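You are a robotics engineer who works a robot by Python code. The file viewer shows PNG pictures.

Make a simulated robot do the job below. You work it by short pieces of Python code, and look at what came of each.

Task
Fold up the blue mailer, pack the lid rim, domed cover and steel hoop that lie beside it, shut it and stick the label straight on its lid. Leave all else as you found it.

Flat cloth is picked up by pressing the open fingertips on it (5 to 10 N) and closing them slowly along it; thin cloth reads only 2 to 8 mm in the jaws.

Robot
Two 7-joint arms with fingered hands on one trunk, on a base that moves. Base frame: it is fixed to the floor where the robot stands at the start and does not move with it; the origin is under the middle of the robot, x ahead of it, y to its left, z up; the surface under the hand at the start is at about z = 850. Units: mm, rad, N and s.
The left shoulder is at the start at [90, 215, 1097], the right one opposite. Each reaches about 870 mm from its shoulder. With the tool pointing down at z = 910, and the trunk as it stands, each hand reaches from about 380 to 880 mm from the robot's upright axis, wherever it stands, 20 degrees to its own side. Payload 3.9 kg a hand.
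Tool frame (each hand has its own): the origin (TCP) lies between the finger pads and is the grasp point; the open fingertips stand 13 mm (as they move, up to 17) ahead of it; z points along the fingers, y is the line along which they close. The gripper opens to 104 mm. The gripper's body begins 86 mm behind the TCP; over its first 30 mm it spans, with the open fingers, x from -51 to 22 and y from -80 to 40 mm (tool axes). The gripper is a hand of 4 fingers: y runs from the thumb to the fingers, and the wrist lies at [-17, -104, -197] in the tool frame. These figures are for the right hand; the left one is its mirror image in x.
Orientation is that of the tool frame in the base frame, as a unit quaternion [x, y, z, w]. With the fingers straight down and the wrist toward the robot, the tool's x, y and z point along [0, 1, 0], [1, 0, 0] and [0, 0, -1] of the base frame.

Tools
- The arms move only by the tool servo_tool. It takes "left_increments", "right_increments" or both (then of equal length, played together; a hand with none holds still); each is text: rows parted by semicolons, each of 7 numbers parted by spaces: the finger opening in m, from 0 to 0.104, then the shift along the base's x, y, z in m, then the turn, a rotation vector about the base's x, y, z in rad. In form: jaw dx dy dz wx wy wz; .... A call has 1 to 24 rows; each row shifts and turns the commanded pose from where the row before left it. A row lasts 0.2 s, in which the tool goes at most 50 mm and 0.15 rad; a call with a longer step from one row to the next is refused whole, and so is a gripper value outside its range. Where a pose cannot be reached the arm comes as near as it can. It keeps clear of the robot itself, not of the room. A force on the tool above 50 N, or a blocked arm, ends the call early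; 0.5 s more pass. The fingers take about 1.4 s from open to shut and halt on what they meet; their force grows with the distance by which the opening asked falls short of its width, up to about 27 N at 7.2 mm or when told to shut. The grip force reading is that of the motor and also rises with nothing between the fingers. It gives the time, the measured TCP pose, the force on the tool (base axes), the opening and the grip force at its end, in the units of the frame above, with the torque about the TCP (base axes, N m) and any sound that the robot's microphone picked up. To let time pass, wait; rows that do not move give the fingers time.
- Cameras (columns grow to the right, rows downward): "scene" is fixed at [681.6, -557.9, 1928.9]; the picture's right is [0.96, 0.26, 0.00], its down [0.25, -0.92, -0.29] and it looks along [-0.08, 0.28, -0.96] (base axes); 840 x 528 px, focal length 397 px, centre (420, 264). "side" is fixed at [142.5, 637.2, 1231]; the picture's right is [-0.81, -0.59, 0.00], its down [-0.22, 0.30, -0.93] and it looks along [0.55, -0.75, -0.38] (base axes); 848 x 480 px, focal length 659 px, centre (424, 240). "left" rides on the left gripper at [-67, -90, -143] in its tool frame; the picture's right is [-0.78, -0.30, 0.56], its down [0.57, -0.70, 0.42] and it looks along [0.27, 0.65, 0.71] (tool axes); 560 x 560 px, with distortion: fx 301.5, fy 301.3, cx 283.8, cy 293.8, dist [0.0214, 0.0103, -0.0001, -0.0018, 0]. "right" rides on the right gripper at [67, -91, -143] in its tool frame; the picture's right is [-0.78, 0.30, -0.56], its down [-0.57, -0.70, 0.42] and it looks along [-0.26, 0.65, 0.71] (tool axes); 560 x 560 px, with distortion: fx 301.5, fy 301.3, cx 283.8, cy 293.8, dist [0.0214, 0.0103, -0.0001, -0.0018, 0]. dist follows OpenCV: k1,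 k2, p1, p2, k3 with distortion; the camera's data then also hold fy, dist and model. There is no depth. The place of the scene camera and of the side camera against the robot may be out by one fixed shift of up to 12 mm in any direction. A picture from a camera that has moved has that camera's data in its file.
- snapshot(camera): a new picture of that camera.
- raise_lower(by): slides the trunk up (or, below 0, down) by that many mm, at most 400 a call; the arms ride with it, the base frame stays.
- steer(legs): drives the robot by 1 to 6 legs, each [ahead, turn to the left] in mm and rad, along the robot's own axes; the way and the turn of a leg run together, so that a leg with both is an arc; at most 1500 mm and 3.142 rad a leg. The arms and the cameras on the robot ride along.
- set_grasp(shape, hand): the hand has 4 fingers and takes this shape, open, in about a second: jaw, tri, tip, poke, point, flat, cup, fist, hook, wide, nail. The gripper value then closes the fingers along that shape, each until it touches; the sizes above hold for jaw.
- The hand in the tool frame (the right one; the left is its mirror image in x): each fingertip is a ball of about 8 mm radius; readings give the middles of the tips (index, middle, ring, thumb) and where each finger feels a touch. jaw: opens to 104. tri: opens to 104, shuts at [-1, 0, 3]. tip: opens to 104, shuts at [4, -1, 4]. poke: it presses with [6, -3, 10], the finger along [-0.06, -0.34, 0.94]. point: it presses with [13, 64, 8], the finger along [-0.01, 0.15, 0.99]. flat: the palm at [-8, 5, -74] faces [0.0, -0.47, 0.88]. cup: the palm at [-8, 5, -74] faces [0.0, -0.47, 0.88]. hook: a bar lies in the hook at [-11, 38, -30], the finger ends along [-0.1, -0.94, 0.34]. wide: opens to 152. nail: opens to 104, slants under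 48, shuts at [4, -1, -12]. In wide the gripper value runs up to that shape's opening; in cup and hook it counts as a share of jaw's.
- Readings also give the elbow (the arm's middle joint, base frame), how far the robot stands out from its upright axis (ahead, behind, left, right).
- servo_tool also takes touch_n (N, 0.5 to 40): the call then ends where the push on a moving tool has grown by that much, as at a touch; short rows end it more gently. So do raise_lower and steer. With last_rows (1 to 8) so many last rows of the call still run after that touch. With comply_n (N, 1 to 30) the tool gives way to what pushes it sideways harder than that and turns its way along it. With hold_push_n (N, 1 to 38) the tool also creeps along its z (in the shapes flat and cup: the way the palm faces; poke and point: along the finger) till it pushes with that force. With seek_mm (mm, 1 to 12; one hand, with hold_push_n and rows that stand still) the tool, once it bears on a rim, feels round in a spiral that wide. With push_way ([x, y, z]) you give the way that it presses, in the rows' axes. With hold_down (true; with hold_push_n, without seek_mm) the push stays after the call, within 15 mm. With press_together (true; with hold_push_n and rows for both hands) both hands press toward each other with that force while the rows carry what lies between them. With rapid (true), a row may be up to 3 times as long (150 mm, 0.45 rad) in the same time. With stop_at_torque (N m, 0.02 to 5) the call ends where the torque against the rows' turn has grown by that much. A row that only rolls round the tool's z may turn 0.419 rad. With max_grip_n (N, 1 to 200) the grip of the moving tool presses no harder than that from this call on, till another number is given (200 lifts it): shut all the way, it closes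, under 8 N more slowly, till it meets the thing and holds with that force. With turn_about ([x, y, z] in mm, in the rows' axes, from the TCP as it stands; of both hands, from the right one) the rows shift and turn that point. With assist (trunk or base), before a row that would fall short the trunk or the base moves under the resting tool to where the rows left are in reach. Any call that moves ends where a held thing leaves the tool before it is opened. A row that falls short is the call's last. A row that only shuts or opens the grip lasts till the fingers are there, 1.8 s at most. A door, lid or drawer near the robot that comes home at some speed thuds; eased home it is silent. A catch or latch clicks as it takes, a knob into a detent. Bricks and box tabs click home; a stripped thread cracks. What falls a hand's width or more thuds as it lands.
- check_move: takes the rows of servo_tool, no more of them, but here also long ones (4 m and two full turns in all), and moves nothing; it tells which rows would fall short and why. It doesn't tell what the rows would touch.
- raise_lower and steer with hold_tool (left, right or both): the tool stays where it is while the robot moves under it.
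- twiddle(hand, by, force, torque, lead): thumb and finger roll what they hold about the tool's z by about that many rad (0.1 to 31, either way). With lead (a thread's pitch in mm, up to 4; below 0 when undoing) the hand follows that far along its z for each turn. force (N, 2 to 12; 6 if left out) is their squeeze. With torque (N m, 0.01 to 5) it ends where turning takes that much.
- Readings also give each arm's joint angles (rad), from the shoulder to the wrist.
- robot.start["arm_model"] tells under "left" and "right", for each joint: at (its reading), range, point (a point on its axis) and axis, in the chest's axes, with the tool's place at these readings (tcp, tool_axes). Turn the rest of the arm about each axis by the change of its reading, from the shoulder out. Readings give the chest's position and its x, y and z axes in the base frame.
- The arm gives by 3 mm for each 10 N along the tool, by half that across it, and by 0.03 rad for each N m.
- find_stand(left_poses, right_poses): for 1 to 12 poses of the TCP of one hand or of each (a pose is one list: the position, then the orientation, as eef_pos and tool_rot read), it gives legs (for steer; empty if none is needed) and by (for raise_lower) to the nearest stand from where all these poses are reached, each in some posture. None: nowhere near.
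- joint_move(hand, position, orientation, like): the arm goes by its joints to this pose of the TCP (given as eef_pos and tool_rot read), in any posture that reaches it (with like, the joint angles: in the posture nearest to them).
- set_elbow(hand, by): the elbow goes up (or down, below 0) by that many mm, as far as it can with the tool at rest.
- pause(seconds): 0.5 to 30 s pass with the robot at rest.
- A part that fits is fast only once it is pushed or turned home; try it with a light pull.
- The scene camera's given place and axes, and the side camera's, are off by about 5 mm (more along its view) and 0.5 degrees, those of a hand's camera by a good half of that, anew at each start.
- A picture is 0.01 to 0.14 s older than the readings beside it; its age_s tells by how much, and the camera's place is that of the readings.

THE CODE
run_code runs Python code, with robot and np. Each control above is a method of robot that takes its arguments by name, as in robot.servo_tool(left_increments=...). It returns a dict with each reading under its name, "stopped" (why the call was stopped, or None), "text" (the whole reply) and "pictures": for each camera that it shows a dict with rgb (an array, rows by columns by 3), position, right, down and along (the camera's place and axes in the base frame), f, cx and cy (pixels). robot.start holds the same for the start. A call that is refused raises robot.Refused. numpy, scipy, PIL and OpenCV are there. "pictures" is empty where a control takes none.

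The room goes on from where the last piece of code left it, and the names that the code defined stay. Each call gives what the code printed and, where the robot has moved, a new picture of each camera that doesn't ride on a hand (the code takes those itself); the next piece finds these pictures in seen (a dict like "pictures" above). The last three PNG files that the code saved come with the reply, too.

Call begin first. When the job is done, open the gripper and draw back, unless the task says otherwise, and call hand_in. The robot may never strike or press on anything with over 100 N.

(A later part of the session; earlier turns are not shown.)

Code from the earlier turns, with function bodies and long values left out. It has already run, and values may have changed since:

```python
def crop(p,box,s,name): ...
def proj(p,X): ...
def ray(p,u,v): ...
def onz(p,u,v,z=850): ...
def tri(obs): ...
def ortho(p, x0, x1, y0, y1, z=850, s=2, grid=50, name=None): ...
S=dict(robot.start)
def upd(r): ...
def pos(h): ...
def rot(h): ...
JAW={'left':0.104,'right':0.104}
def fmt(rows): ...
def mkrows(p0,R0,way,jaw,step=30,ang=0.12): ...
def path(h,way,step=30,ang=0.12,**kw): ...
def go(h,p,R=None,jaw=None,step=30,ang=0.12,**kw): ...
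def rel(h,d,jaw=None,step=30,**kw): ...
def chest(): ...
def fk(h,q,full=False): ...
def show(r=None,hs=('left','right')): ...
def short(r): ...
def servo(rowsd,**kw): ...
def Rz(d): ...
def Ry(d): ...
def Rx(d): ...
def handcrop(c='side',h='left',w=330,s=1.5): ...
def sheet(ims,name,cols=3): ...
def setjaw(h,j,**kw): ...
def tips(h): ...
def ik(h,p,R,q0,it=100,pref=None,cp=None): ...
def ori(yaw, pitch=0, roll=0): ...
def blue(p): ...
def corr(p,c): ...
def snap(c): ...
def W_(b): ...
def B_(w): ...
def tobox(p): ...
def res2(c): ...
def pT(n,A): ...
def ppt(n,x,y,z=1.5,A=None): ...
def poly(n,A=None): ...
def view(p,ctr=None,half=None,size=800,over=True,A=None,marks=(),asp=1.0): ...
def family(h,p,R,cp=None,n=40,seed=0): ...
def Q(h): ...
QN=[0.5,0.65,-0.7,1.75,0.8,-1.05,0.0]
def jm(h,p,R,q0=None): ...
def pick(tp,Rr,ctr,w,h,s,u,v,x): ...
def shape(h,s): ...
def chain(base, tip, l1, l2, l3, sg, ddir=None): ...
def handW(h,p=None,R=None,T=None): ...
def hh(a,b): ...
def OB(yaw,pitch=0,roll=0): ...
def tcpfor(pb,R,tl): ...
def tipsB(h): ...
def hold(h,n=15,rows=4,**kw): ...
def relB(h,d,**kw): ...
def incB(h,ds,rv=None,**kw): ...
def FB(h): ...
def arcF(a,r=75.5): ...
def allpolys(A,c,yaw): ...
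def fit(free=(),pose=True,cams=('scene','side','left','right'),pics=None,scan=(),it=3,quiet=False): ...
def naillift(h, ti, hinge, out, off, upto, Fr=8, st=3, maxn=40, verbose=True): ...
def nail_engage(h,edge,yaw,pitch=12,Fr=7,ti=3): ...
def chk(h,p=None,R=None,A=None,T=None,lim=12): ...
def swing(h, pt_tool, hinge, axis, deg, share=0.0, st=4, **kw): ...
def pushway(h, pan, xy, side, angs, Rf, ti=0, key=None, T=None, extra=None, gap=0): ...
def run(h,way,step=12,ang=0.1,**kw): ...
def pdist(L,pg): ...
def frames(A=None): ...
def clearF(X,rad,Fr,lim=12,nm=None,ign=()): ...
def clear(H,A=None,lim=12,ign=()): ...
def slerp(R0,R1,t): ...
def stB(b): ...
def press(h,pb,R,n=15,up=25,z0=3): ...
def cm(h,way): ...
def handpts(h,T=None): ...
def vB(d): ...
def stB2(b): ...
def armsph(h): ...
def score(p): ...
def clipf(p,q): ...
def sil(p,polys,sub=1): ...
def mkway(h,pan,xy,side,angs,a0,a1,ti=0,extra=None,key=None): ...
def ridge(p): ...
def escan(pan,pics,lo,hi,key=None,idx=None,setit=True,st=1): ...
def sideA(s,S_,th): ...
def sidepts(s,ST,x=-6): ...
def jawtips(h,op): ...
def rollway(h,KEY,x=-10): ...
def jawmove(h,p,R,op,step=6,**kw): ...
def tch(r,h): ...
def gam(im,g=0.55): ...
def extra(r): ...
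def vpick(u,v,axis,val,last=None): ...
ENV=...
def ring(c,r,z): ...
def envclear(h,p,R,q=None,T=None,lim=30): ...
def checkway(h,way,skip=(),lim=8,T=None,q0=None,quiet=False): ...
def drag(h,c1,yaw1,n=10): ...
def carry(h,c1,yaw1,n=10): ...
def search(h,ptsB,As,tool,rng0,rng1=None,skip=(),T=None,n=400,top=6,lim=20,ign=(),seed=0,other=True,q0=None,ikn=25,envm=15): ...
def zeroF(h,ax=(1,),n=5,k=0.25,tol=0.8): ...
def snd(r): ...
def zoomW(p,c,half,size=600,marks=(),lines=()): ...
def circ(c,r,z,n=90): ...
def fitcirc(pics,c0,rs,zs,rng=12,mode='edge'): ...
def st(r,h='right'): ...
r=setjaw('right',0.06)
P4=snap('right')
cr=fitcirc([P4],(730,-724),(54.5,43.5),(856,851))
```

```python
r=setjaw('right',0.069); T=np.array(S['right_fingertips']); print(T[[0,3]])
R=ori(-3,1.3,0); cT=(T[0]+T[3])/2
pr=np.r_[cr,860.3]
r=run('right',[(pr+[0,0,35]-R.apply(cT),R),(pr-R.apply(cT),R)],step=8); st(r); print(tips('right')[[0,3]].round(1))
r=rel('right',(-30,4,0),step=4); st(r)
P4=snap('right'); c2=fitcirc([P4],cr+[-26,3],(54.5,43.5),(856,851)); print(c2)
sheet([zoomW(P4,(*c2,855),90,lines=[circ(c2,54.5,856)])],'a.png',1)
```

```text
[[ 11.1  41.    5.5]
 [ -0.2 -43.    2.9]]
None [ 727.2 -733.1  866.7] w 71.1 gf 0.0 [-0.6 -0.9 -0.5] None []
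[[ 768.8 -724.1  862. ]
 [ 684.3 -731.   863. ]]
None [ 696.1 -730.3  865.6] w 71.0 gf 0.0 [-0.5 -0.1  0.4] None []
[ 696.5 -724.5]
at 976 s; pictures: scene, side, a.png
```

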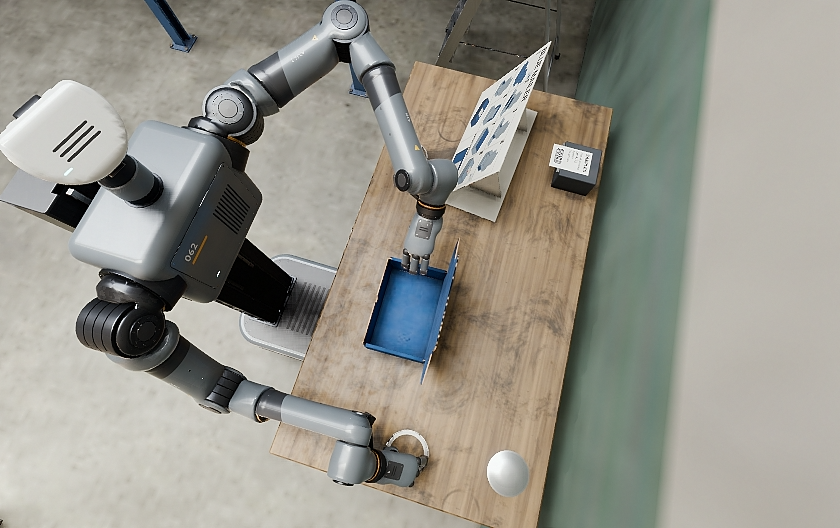

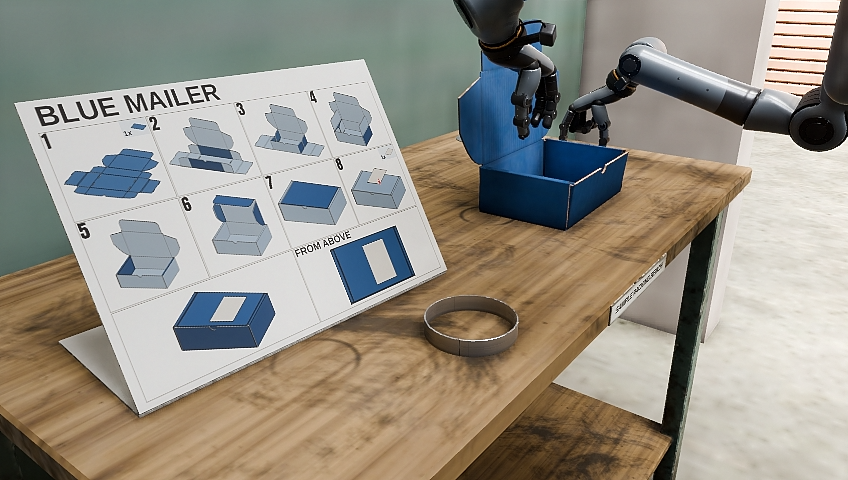

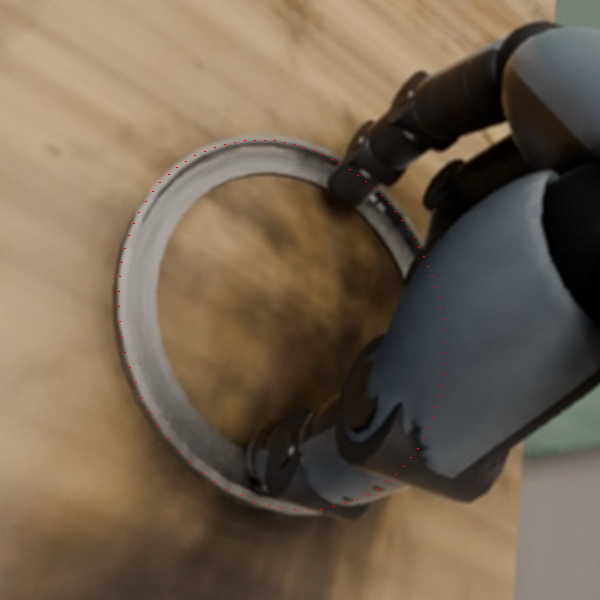

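```python
r=rel('right',(-5,1,-1.5),step=3)
r=rel('right',(-170,30,0),step=8); st(r)
P4=snap('right'); cr=fitcirc([P4],tips('right')[[0,3]].mean(0)[:2],(55,43.5),(856,851)); print(cr)
i1=zoomW(P4,(*cr,855),90,lines=[circ(cr,55,856)])
r=rel('right',(1.5,0,45),step=8)
shape('right','jaw'); r=setjaw('right',0.06); T=np.array(S['right_fingertips']); print(T)
cd=np.array([952.5,-701.])
for pi in (10,15,20,25):
    R=ori(5,pi,0); q,e,m,el=ik('right',np.r_[cd,866],R,Q('right')); print(pi,round(e,1),round(m,2),q.round(2))
print(chest()[0], S['trunk travel left (down, up)'] if 'trunk travel left (down, up)' in S else '')
sheet([i1],'a.png',1)
```

```text
None [ 520.8 -698.2  864.8] w 70.1 gf 0.0 [ 0.4 -0.8  3.4] [None, None, None, [3.5, -50.2, 10.5]] []
[ 521.66210633 -698.04976269]
[[ 10.7  35.9   4.1]
 [-10.5  37.6   4.6]
 [-33.1  38.   -0.1]
 [  0.1 -35.9   4. ]]
10 82.0 0.51 [ 1.12  0.53 -1.39  0.54  1.5  -0.34  0.16]
15 52.7 0.45 [ 1.13  0.51 -1.41  0.48  1.49 -0.23  0.17]
20 37.4 0.39 [ 1.13  0.48 -1.46  0.43  1.49 -0.11  0.2 ]
25 29.8 0.33 [ 1.12  0.45 -1.49  0.36  1.57 -0.02  0.14]
[  91.6 -378.5 1247.6] [-700.0, 240.0]
at 985 s; pictures: scene, side, a.png
```

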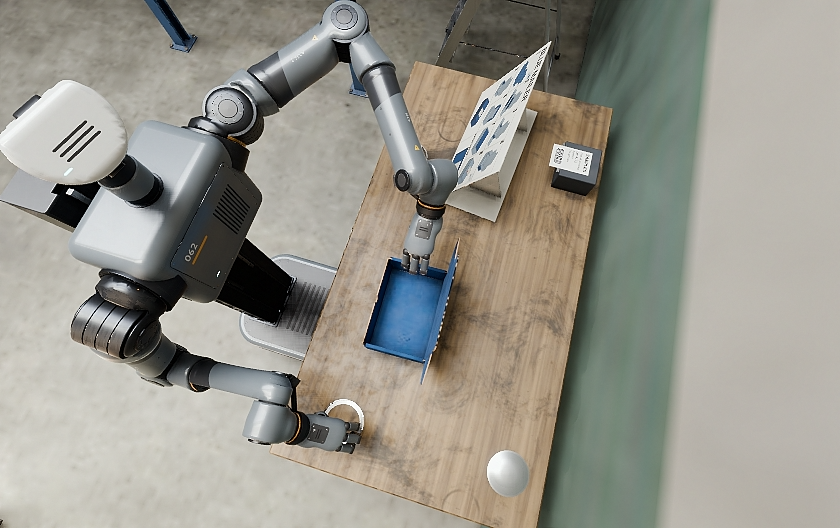

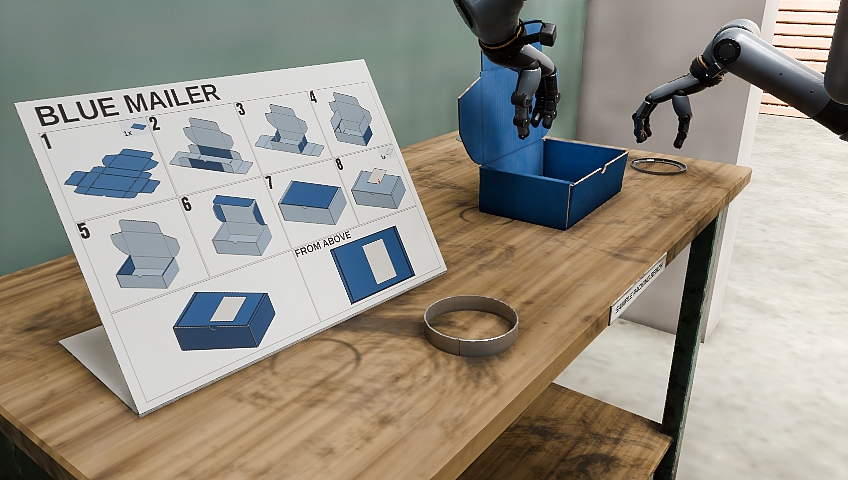

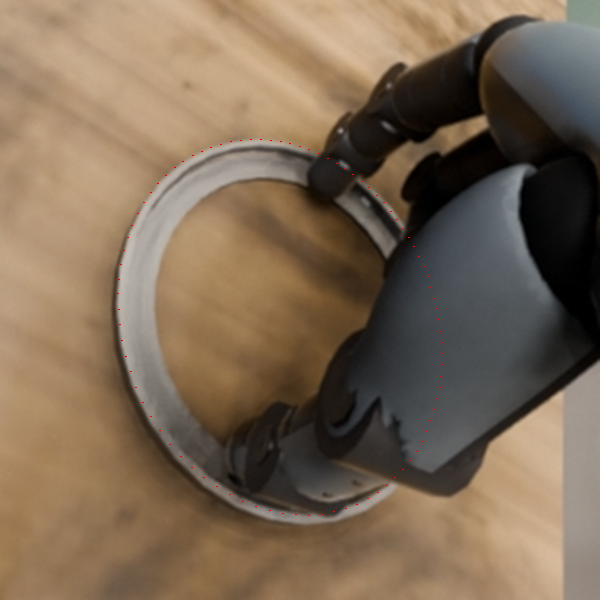

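```python
ENV['rim']=circ(cr,55,856,40)
r=go('right',np.array([720,-700,940.]),ori(-5,6,0),step=25)
r=go('left',np.array([560,-230,1060.]),ori(-70,6,0),step=20); show(r)
r=upd(robot.raise_lower(by=-130,hold_tool='both')); show(r)
r=upd(robot.steer(legs=[[40,0]],hold_tool='both')); show(r); print(chest()[0],S['left_elbow'],S['right_elbow'])
r=setjaw('right',0.04)
R=ori(-8,5,0); way=[(np.array([850,-700,910.]),R),(np.array([940,-698,890.]),R),(np.array([940,-698,868.]),R)]
checkway('right',way,lim=20); cm('right',way)
```

```text
l p [558.5, -230.1, 1061.2] F [0.6, -1.2, 0.3] T [-0.01, 0.01, 0.0] w 40.5 gf 0.0
r p [719.7, -700.9, 938.8] F [-0.9, 0.2, 0.1] T [-0.05, 0.03, 0.0] w 60.5 gf 0.1
l p [560.1, -230.4, 1060.3] F [-0.5, 0.7, -0.6] T [0.04, -0.02, 0.03] w 40.5 gf 0.1
r p [720.2, -700.9, 938.6] F [-0.5, 0.9, 0.3] T [0.0, -0.02, -0.01] w 60.5 gf 0.0
STOP: stopped in leg 1: the robot was blocked (the scanner: something stands in an arm's way); the commanded pose is now the measured one
  > stops so far: 1
  > stopped in leg 1: the robot was blocked (the scanner: something stands in an arm's way); the commanded pose is now the measured one
l p [560.1, -230.4, 1060.0] F [0.8, -0.9, 0.5] T [0.01, 0.0, -0.01] w 40.5 gf 0.1
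r p [720.2, -701.1, 938.3] F [-0.2, 0.5, -0.8] T [0.02, 0.02, 0.03] w 60.5 gf 0.1
[  92.7 -378.5 1116.8] [252.6, 103.8, 1233.0] [325.1, -699.4, 896.7]
hands (348, 'f2', 'cam', 0) near {'dome': (-5, 't1', 2), 'table': (5.0, 't3', 2)} ik margin 0.22 err 17.5
right hand would fall short: row 2, 3 (row 2: the arm is stretched; short by 12.0 mm and 0.0 rad; no clear posture reaches the last pose from here; it does with the base 100.0 mm ahead and 0.0 to the left; it does with the tool turned by [-0.07, -0.524, 0.0] rad about the base axes; with assist the robot looks for a place from which the rows are in reach)
right fingertips at the last pose, as now bent (base frame): [[964.0, -693.0, 867.0], [965.0, -713.0, 868.0], [963.0, -734.0, 870.0], [921.0, -695.0, 864.0]]
at 994 s; pictures: scene, side
```

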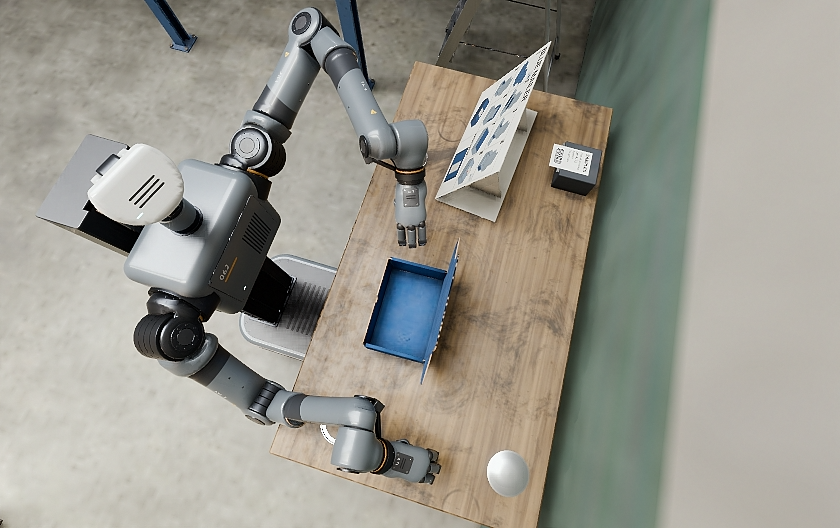

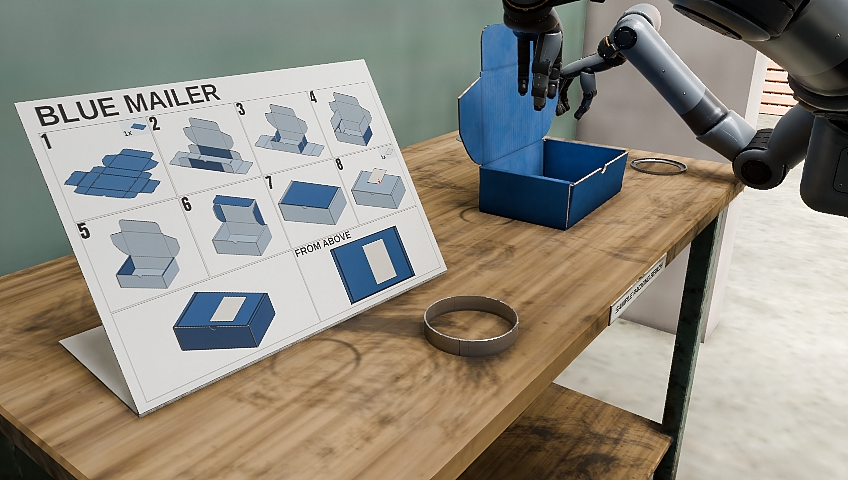

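```python
r=upd(robot.set_elbow(hand='right',by=190)); show(r,('right',)); print(Q('right'),S['right_elbow'])
if S['right_elbow'][2]>1000:
    r=upd(robot.steer(legs=[[40,0]],hold_tool='both')); show(r); print(chest()[0],S['left_elbow'],S['right_elbow'])
    checkway('right',way,lim=20); cm('right',way)
```

```text
> stops so far: 1
r p [720.3, -700.6, 939.0] F [0.5, -0.1, 0.1] T [0.05, -0.01, -0.01] w 39.8 gf 0.1
[ 0.709  1.36  -0.707  1.979  0.88  -1.089  0.953] [283.9, -866.9, 1091.2]
  > stops so far: 1
l p [558.8, -230.0, 1059.2] F [0.6, 0.4, 0.1] T [0.0, -0.01, -0.02] w 40.5 gf 0.1
r p [719.2, -700.9, 939.3] F [0.0, -1.0, -0.5] T [0.03, 0.0, 0.04] w 39.8 gf 0.0
[ 130.4 -379.1 1116. ] [254.6, 106.4, 1234.7] [292.2, -882.7, 1107.1]
hands (349, 'f2', 'cam', 0) near {'dome': (-7, 't1', 2), 'table': (4.4, 't3', 2)} ik margin 0.86 err 0.0
every row is in reach
right fingertips at the last pose, as now bent (base frame): [[968.0, -693.0, 866.0], [967.0, -713.0, 866.0], [963.0, -734.0, 869.0], [912.0, -694.0, 862.0]]
at 998 s; pictures: scene, side
```

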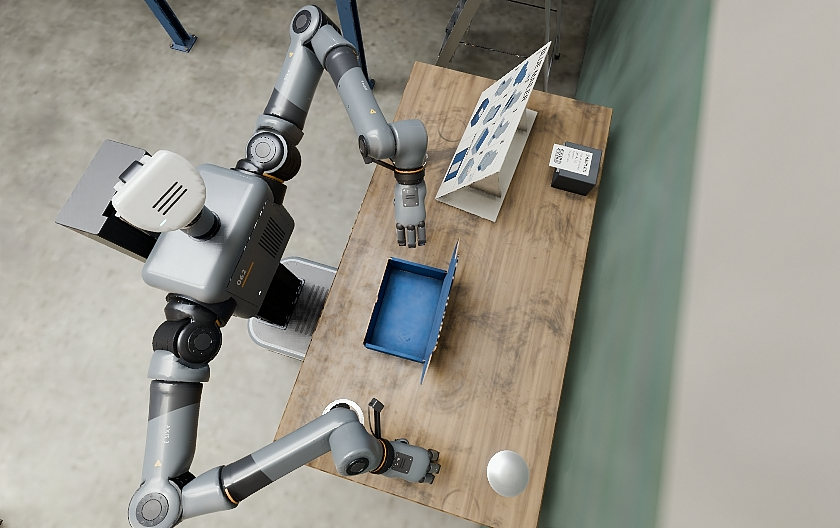

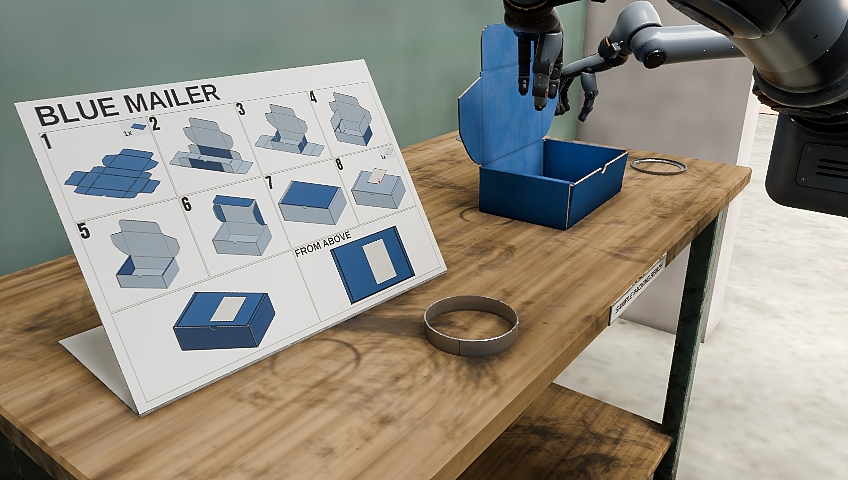

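```python
R=ori(-8,4,0)
r=run('right',[(np.array([850,-701,915.]),R),(np.array([944,-700,895.]),R),(np.array([944,-700,880.]),R)],step=20); print(S['right_elbow'])
r=rel('right',(0,0,-18),step=1.2,touch_n=2); st(r); print(tips('right').round(1))
r=servo({'right':[[JAW['right'],0,0,0,0,0,0]]*5},hold_push_n=4,push_way=[0,0,-1]); st(r); print(tips('right').round(1))
r=servo({'right':[[JAW['right'],-0.005,0,0,0,0,0]]*10},hold_push_n=4,push_way=[0,0,-1]); st(r); print(tips('right').round(1),S['right_elbow'])
P4=snap('right'); c2=fitcirc([P4],cd+[-45,0],(52.5,),(850.7,),rng=15); print(c2)
sheet([zoomW(P4,(*c2,855),90,lines=[circ(c2,52.5,850.7)])],'a.png',1)
```

```text
[472.4, -715.0, 1063.9]
stopped in row 9 (right hand): the force on the tool changed by as much as was asked; the commanded pose now lies on the row's line, as far along as the tool got [ 943.8 -698.2  872.7] w 40.1 gf 0.0 [0.  0.9 0.9] [None, None, None, [-3.4, -31.8, 12.1]] []
[[ 972.  -692.7  870.9]
 [ 970.5 -713.   870.8]
 [ 967.  -733.4  873.6]
 [ 915.2 -694.6  868.1]]
None [ 943.3 -699.2  871.8] w 40.1 gf 0.1 [-1.  -0.1  4.4] [None, None, None, [-2.7, -31.9, 12.1]] []
[[ 971.5 -693.7  870. ]
 [ 970.  -714.   869.9]
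 [ 966.5 -734.4  872.7]
 [ 914.7 -695.6  867.2]]
None [ 894.8 -699.6  869.9] w 39.8 gf 0.1 [ 2.2 -0.4  4.5] [[6.7, 29.1, 11.7], None, None, None] []
[[ 923.  -694.   868.5]
 [ 921.6 -714.3  868.4]
 [ 918.  -734.7  871.1]
 [ 866.2 -696.   865. ]] [431.5, -773.8, 1038.9]
[ 918.5 -701. ]
at 1007 s; pictures: scene, side, a.png
```

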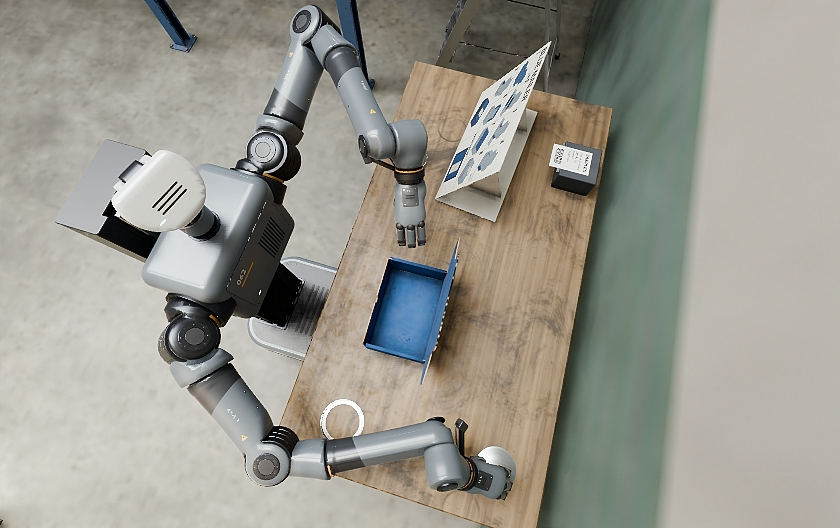

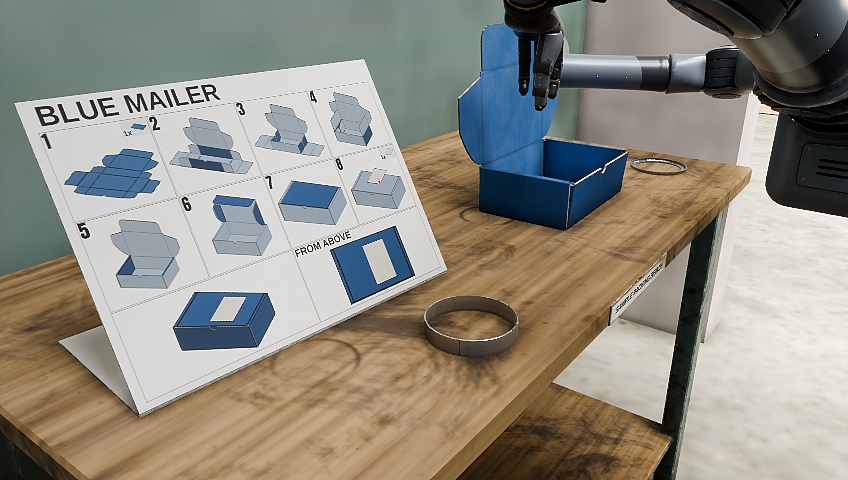

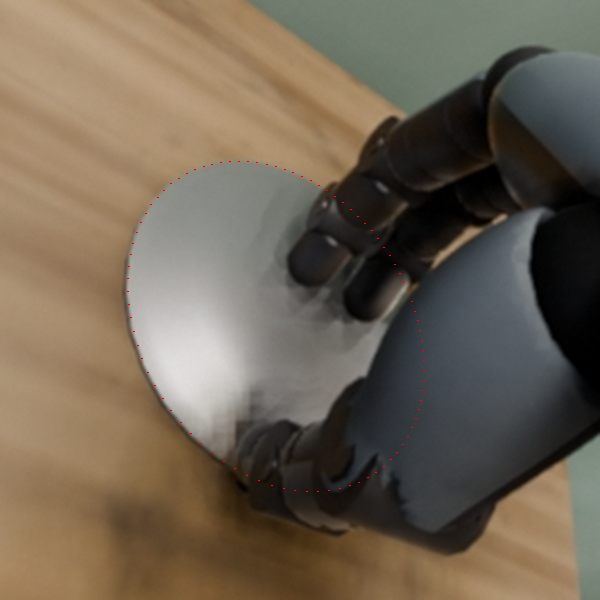

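```python
cd=c2
for k in range(4):
    r=servo({'right':[[JAW['right'],-0.005,0,0,0,0,0]]*12},hold_push_n=4,push_way=[0,0,-1]); st(r)
    P4=snap('right'); cd=fitcirc([P4],cd+[-57,0],(52.5,),(850.7,),rng=12); print(cd,tips('right')[0].round(1),S['right_elbow'])
    if short(r) or S['right_elbow'][2]<960 or abs(tips('right')[0][0]-cd[0])>18: break
sheet([zoomW(P4,(*cd,855),90,lines=[circ(cd,52.5,850.7)])],'a.png',1)
```

```text
None [ 835.1 -699.6  871.1] w 40.5 gf 0.0 [ 1.7 -0.   4.4] [[6.9, 28.4, 12.8], None, None, None] []
[ 859.25 -701.25] [ 863.3 -694.   869.7] [386.8, -818.8, 1031.3]
None [ 775.8 -698.8  870.5] w 40.6 gf 0.0 [1.3 0.2 3.4] [[7.4, 30.5, 13.0], None, None, None] []
[ 800.75 -700.25] [ 804.7 -693.5  868.7] [338.9, -849.6, 1037.1]
None [ 715.1 -699.   870.2] w 40.3 gf 0.0 [2.5 0.1 5.1] [[6.5, 29.4, 12.3], None, None, None] []
[ 743. -702.] [ 744.  -693.7  868.4] [288.6, -874.4, 1053.1]
None [ 655.  -698.2  871.3] w 40.7 gf 0.0 [ 1.9 -0.4  2.4] [[5.6, 30.1, 13.5], None, None, None] []
[ 681.25 -701.75] [ 683.9 -692.9  869.4] [241.4, -890.6, 1092.6]
at 1018 s; pictures: scene, side, a.png
```

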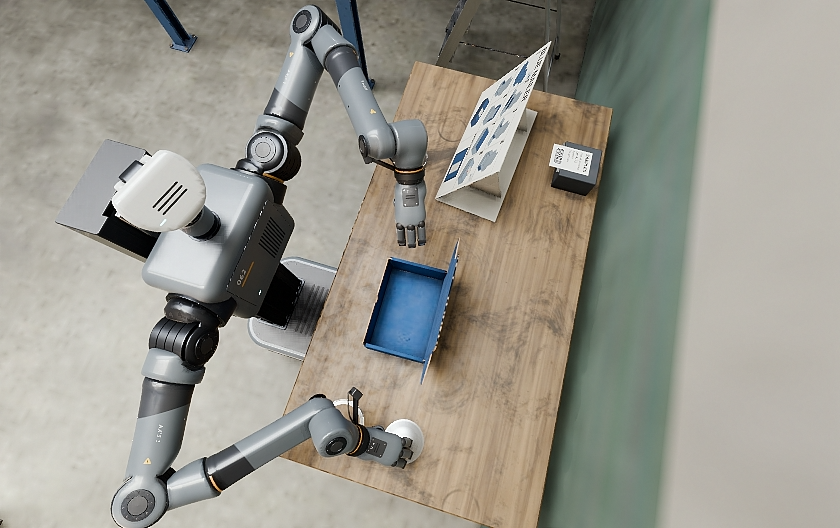

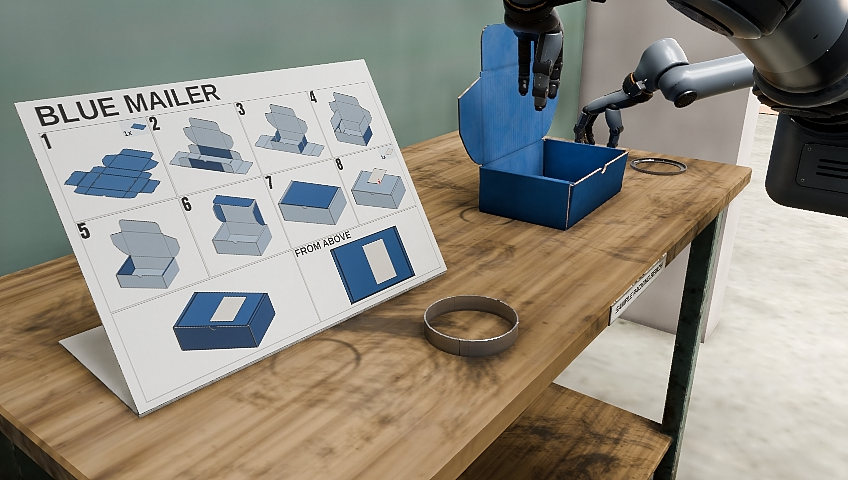

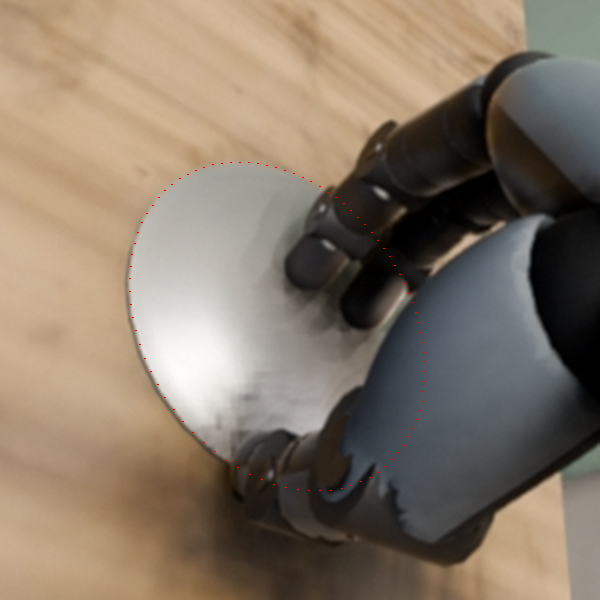

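```python
ENV['dome']=np.vstack([circ(cd,52,851,30),circ(cd,25,858,12)])
r=rel('right',(0,0,10),step=3); r=rel('right',(-30,0,70),step=20)
r=upd(robot.raise_lower(by=130,hold_tool='both')); show(r)
r=upd(robot.steer(legs=[[-190,0]])); show(r); print(chest()[0],S['left_elbow'],S['right_elbow'],S['robot x, y, heading'])
PS=snap('scene'); P4=snap('right')
a=ortho(PS,300,760,-850,-480,s=1.8); b=ortho(P4,300,760,-850,-480,s=1.8); sheet([a,b],'a.png',2)
```

```text
> stops so far: 1
l p [559.3, -229.5, 1059.3] F [0.5, 0.4, 0.4] T [-0.01, 0.0, 0.0] w 40.5 gf 0.1
r p [623.3, -699.5, 947.0] F [-0.7, -0.1, -0.6] T [0.01, 0.02, 0.0] w 39.8 gf 0.0
  > stops so far: 1
l p [367.5, -225.3, 1058.2] F [0.8, 0.3, -0.8] T [0.02, 0.02, -0.01] w 40.5 gf 0.1
r p [433.7, -695.2, 947.6] F [0.0, 0.5, -0.5] T [0.0, 0.0, 0.01] w 39.8 gf 0.0
[ -59.3 -375.4 1245.5] [83.5, 116.5, 1341.5] [28.7, -885.3, 1210.9] [-60.5, -373.7, -0.025]
at 1026 s; pictures: scene, side, a.png
```

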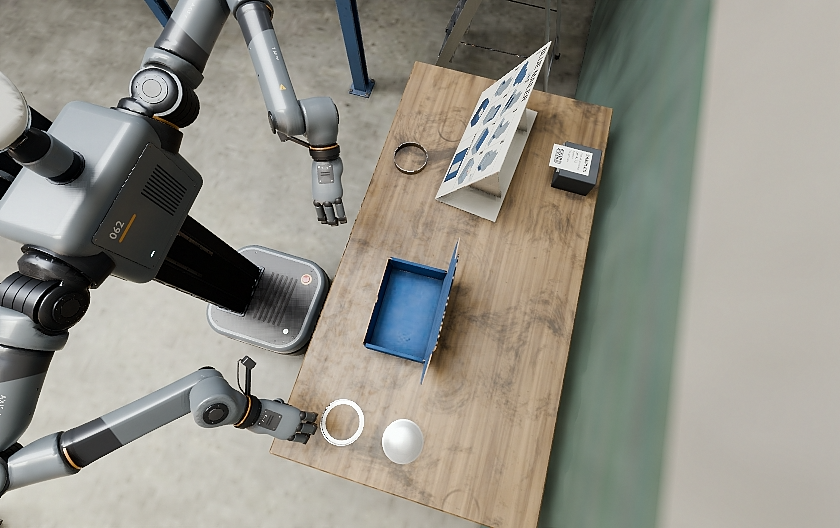

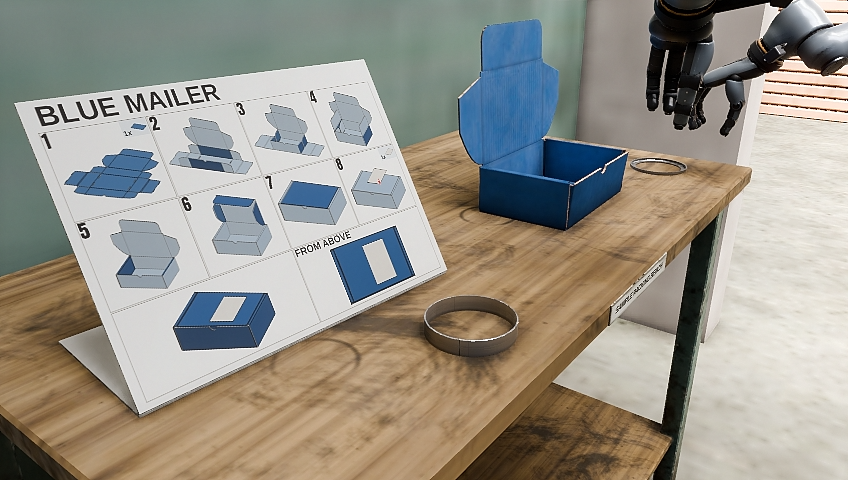

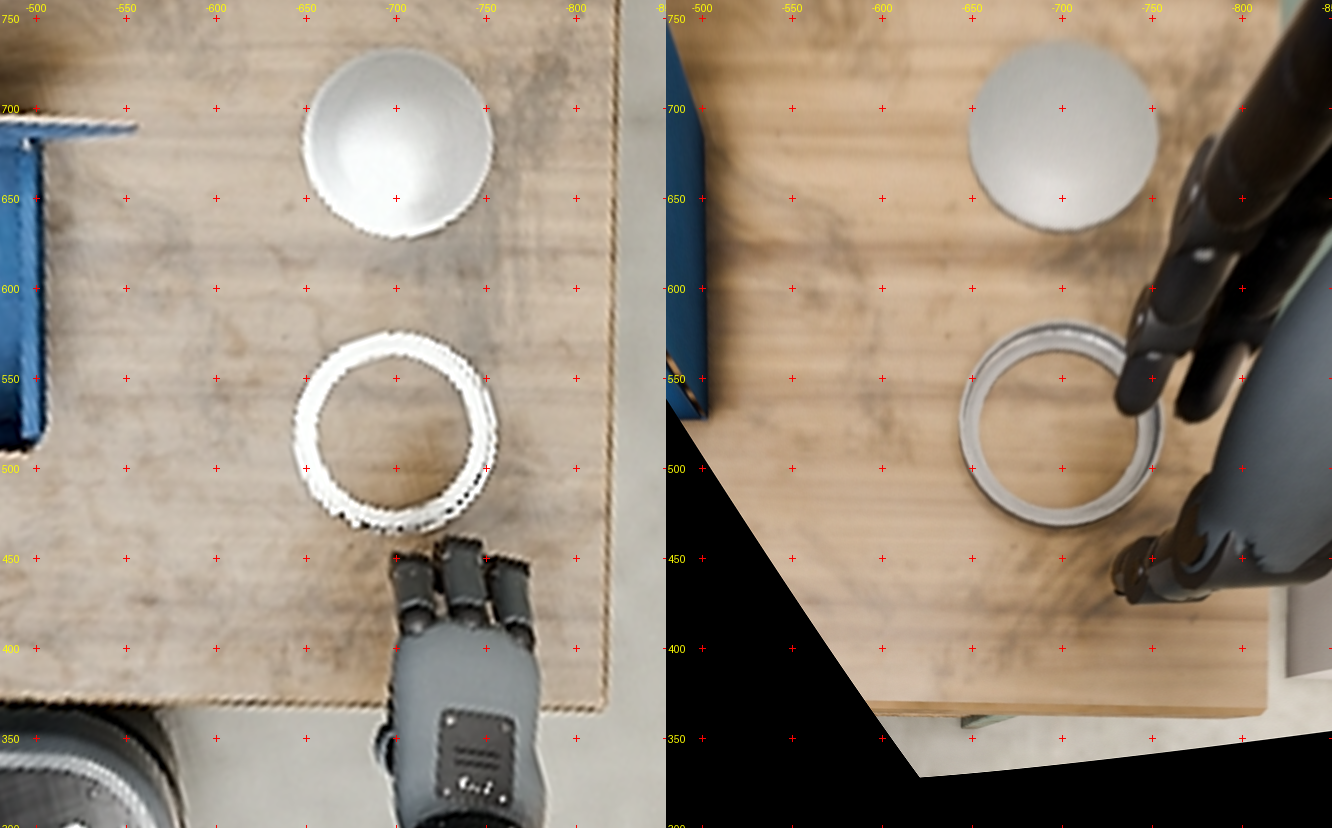

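```python
shape('right','tip'); r=setjaw('right',0.069); T=np.array(S['right_fingertips'])
P4=snap('right'); cr=fitcirc([P4],(522,-699),(55,43.5),(856,851),rng=6); print(cr)
R=ori(-3,1.3,0); cT=(T[0]+T[3])/2; pr=np.r_[cr,861.0]
r=run('right',[(pr+[0,0,35]-R.apply(cT),R),(pr-R.apply(cT),R)],step=10); st(r); print(tips('right')[[0,3]].round(1))
r=rel('right',(-110,0,0),step=6); st(r); print(S['right_elbow'],Q('right'))
P4=snap('right'); cr=fitcirc([P4],tips('right')[[0,3]].mean(0)[:2],(55,43.5),(856,851)); print(cr)
ortho(P4,320,500,-800,-600,s=4,grid=20,name='a.png')
```

```text
[ 518.75 -698.25]
None [ 519.3 -703.5  865.5] w 71.2 gf 0.0 [ 0.2 -0.   2.3] [None, None, None, [2.8, -48.8, 12.1]] []
[[ 561.2 -694.7  861.6]
 [ 477.6 -701.2  861.4]]
None [ 407.9 -704.2  865.8] w 71.4 gf 0.1 [ 0.6 -0.2  0.7] [None, None, None, [2.9, -48.3, 10.9]] []
[13.7, -881.5, 1174.6] [-0.063  1.382 -0.613  2.178  0.305 -0.78   1.201]
[ 408.98131547 -702.90018177]
at 1036 s; pictures: scene, side, a.png
```

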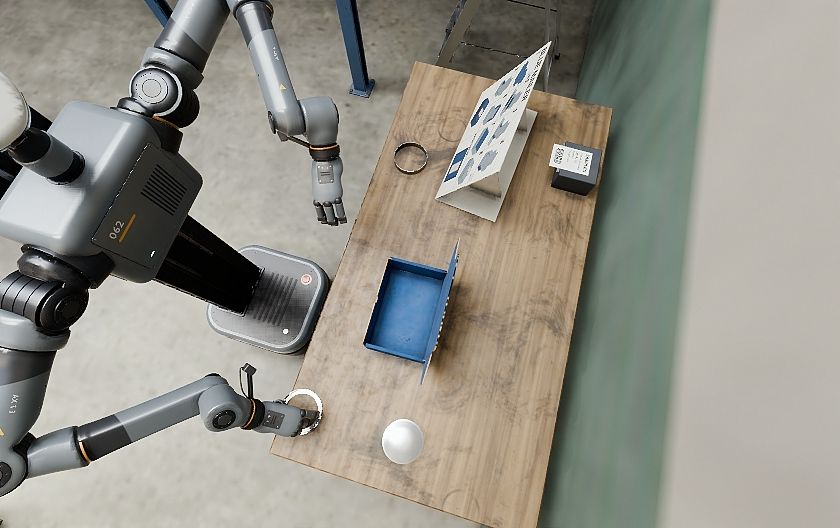

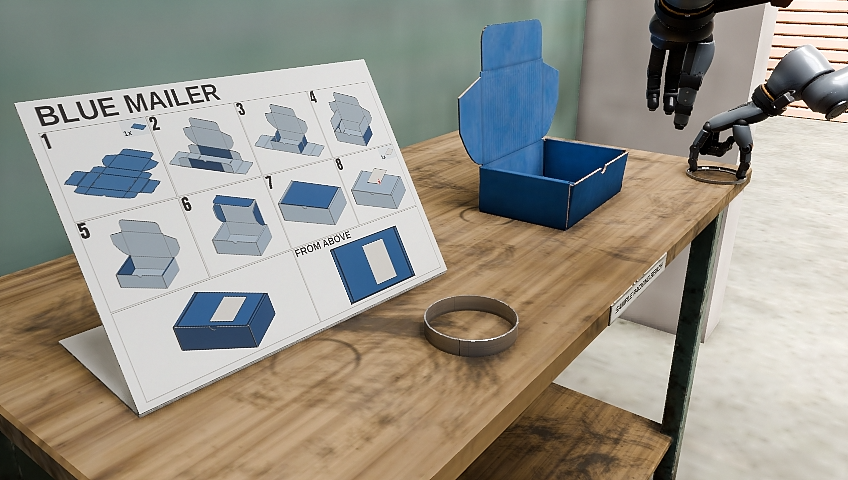

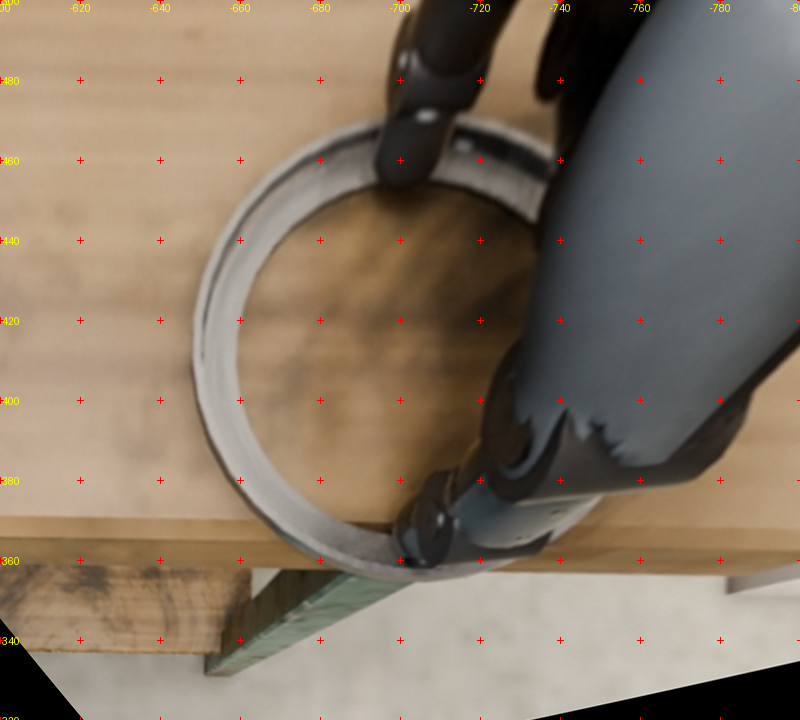

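```python
r=rel('right',(0,0,1.5)); r=rel('right',(-18,0,0),step=2.5); st(r)
r=rel('right',(2,0,1),step=2); r=rel('right',(0,0,35),step=6)
shape('right','tri'); r=setjaw('right',0.03); T=np.array(S['right_fingertips']); print(T)
R=ori(0,40,0)
r=go('right',np.array([315,-715,900.]),R,step=10); st(r)
P4=snap('right'); cr=fitcirc([P4],(391,-703),(55,43.5),(856,851),rng=8); print(cr)
sheet([zoomW(P4,(*cr,855),90,lines=[circ(cr,55,856),circ(cr,43.5,851)]),zoomW(snap('side'),(*cr,855),100,lines=[circ(cr,55,856)])],'a.png',2)
```

```text
None [ 391.  -705.3  865.6] w 71.9 gf 0.0 [ 0.8 -0.2  0.2] None []
[[  9.6  21.7   3.7]
 [-11.3  21.9   3.6]
 [-30.2  -7.1 -54.3]
 [  0.3 -23.5   3.1]]
None [ 313.1 -712.9  899.6] w 30.5 gf 0.0 [-0.3 -0.5  0.7] None []
[ 394.   -702.75]
at 1045 s; pictures: scene, side, a.png
```

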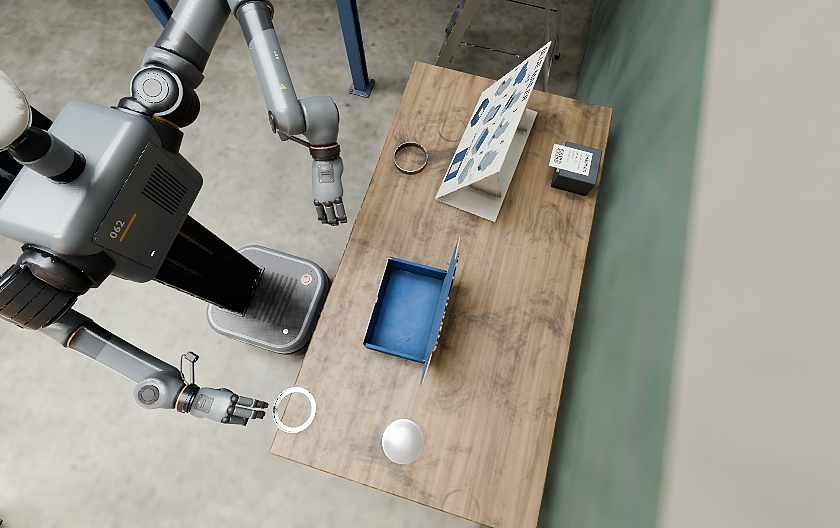

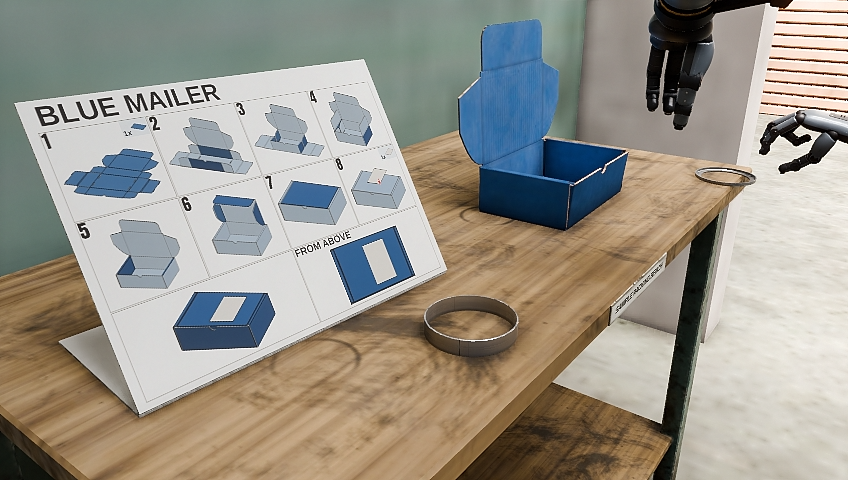

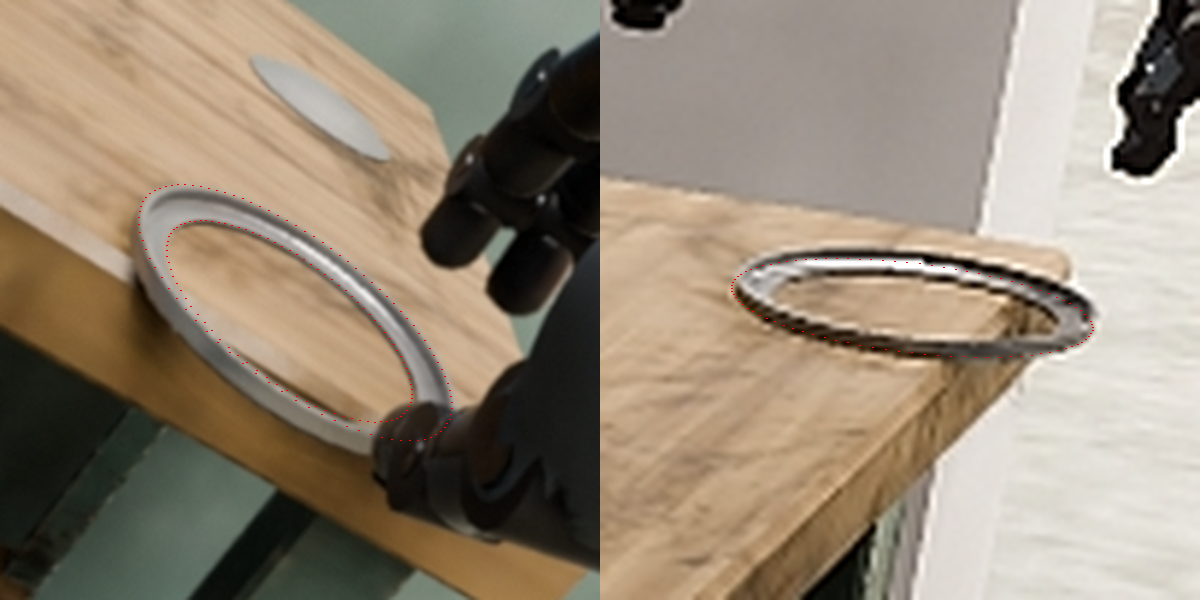

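```python
R=ori(0,45,0); r=setjaw('right',0.026); T=np.array(S['right_fingertips'])
pg=np.array([342.8,-703,850.6]); tl=np.array([-1,0,3.5]); pT_=pg-R.apply(tl); zax=R.apply([0,0,1])
r=run('right',[(pT_-zax*30,R),(pT_,R)],step=6); st(r); print(tips('right')[[0,1,3]].round(1))
i1=zoomW(snap('right'),pg,50); i2=zoomW(snap('side'),pg,60)
sheet([i1,i2],'a.png',2)
```

```text
None [ 340.1 -703.1  854.1] w 26.6 gf 0.0 [ 0.2 -0.6 -0.1] None []
[[ 357.2 -693.7  866.4]
 [ 358.  -714.8  866.1]
 [ 327.5 -703.2  836.5]]
at 1049 s; pictures: scene, side, a.png
```

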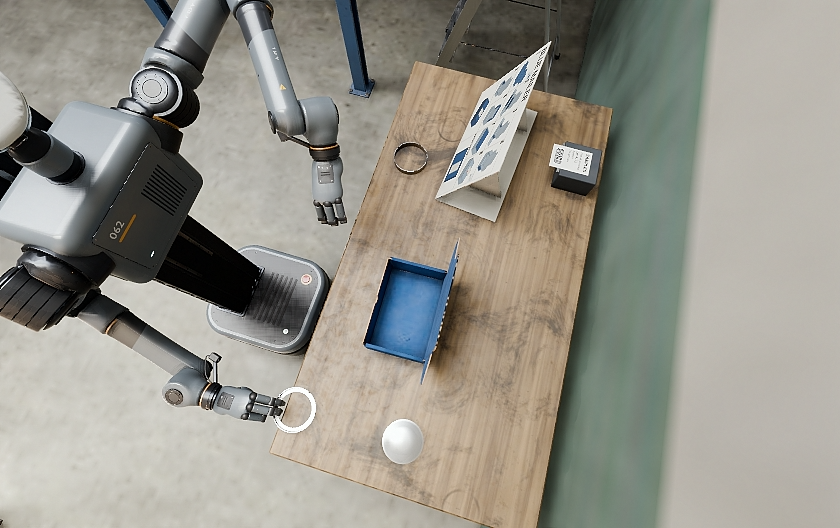

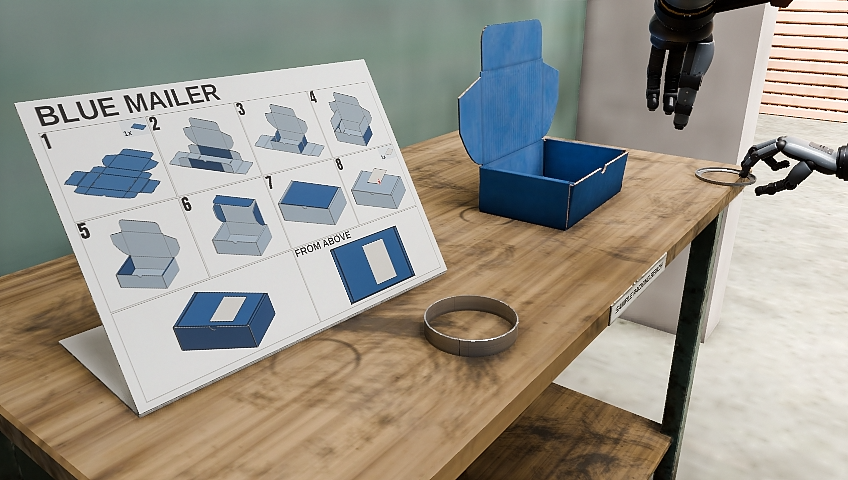

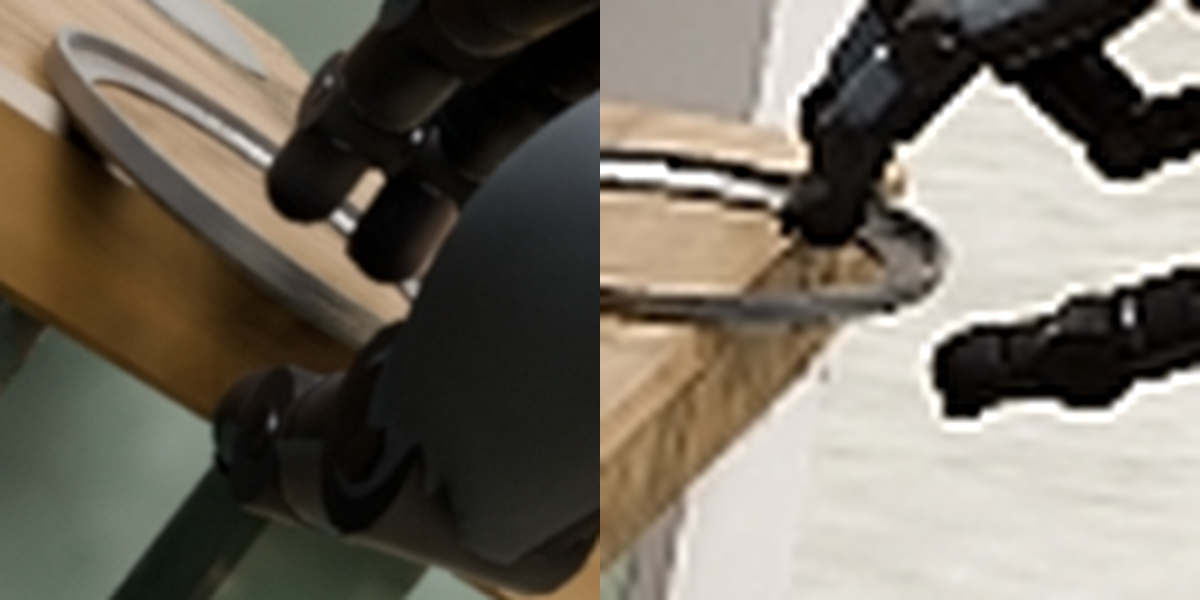

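```python
r=rel('right',(1.5,0,-0.5))
r=servo({'right':[[0.0,0,0,0,0,0,0]]*6},max_grip_n=10); st(r); print(tips('right')[[0,1,3]].round(1))
i1=zoomW(snap('right'),pg+[15,0,0],70); i2=zoomW(snap('side'),pg+[30,0,0],80)
sheet([i1,i2],'a.png',2)
```

```text
None [ 342.7 -703.8  853.6] w 6.2 gf 7.2 [-0.2 -0.3  0.4] [[8.8, 2.6, 5.3], [-12.1, 4.1, 5.8], None, [1.3, -7.0, -1.9]] []
[[ 351.1 -696.1  858.2]
 [ 351.6 -715.2  858.4]
 [ 337.3 -704.   843.4]]
at 1051 s; pictures: scene, side, a.png
```

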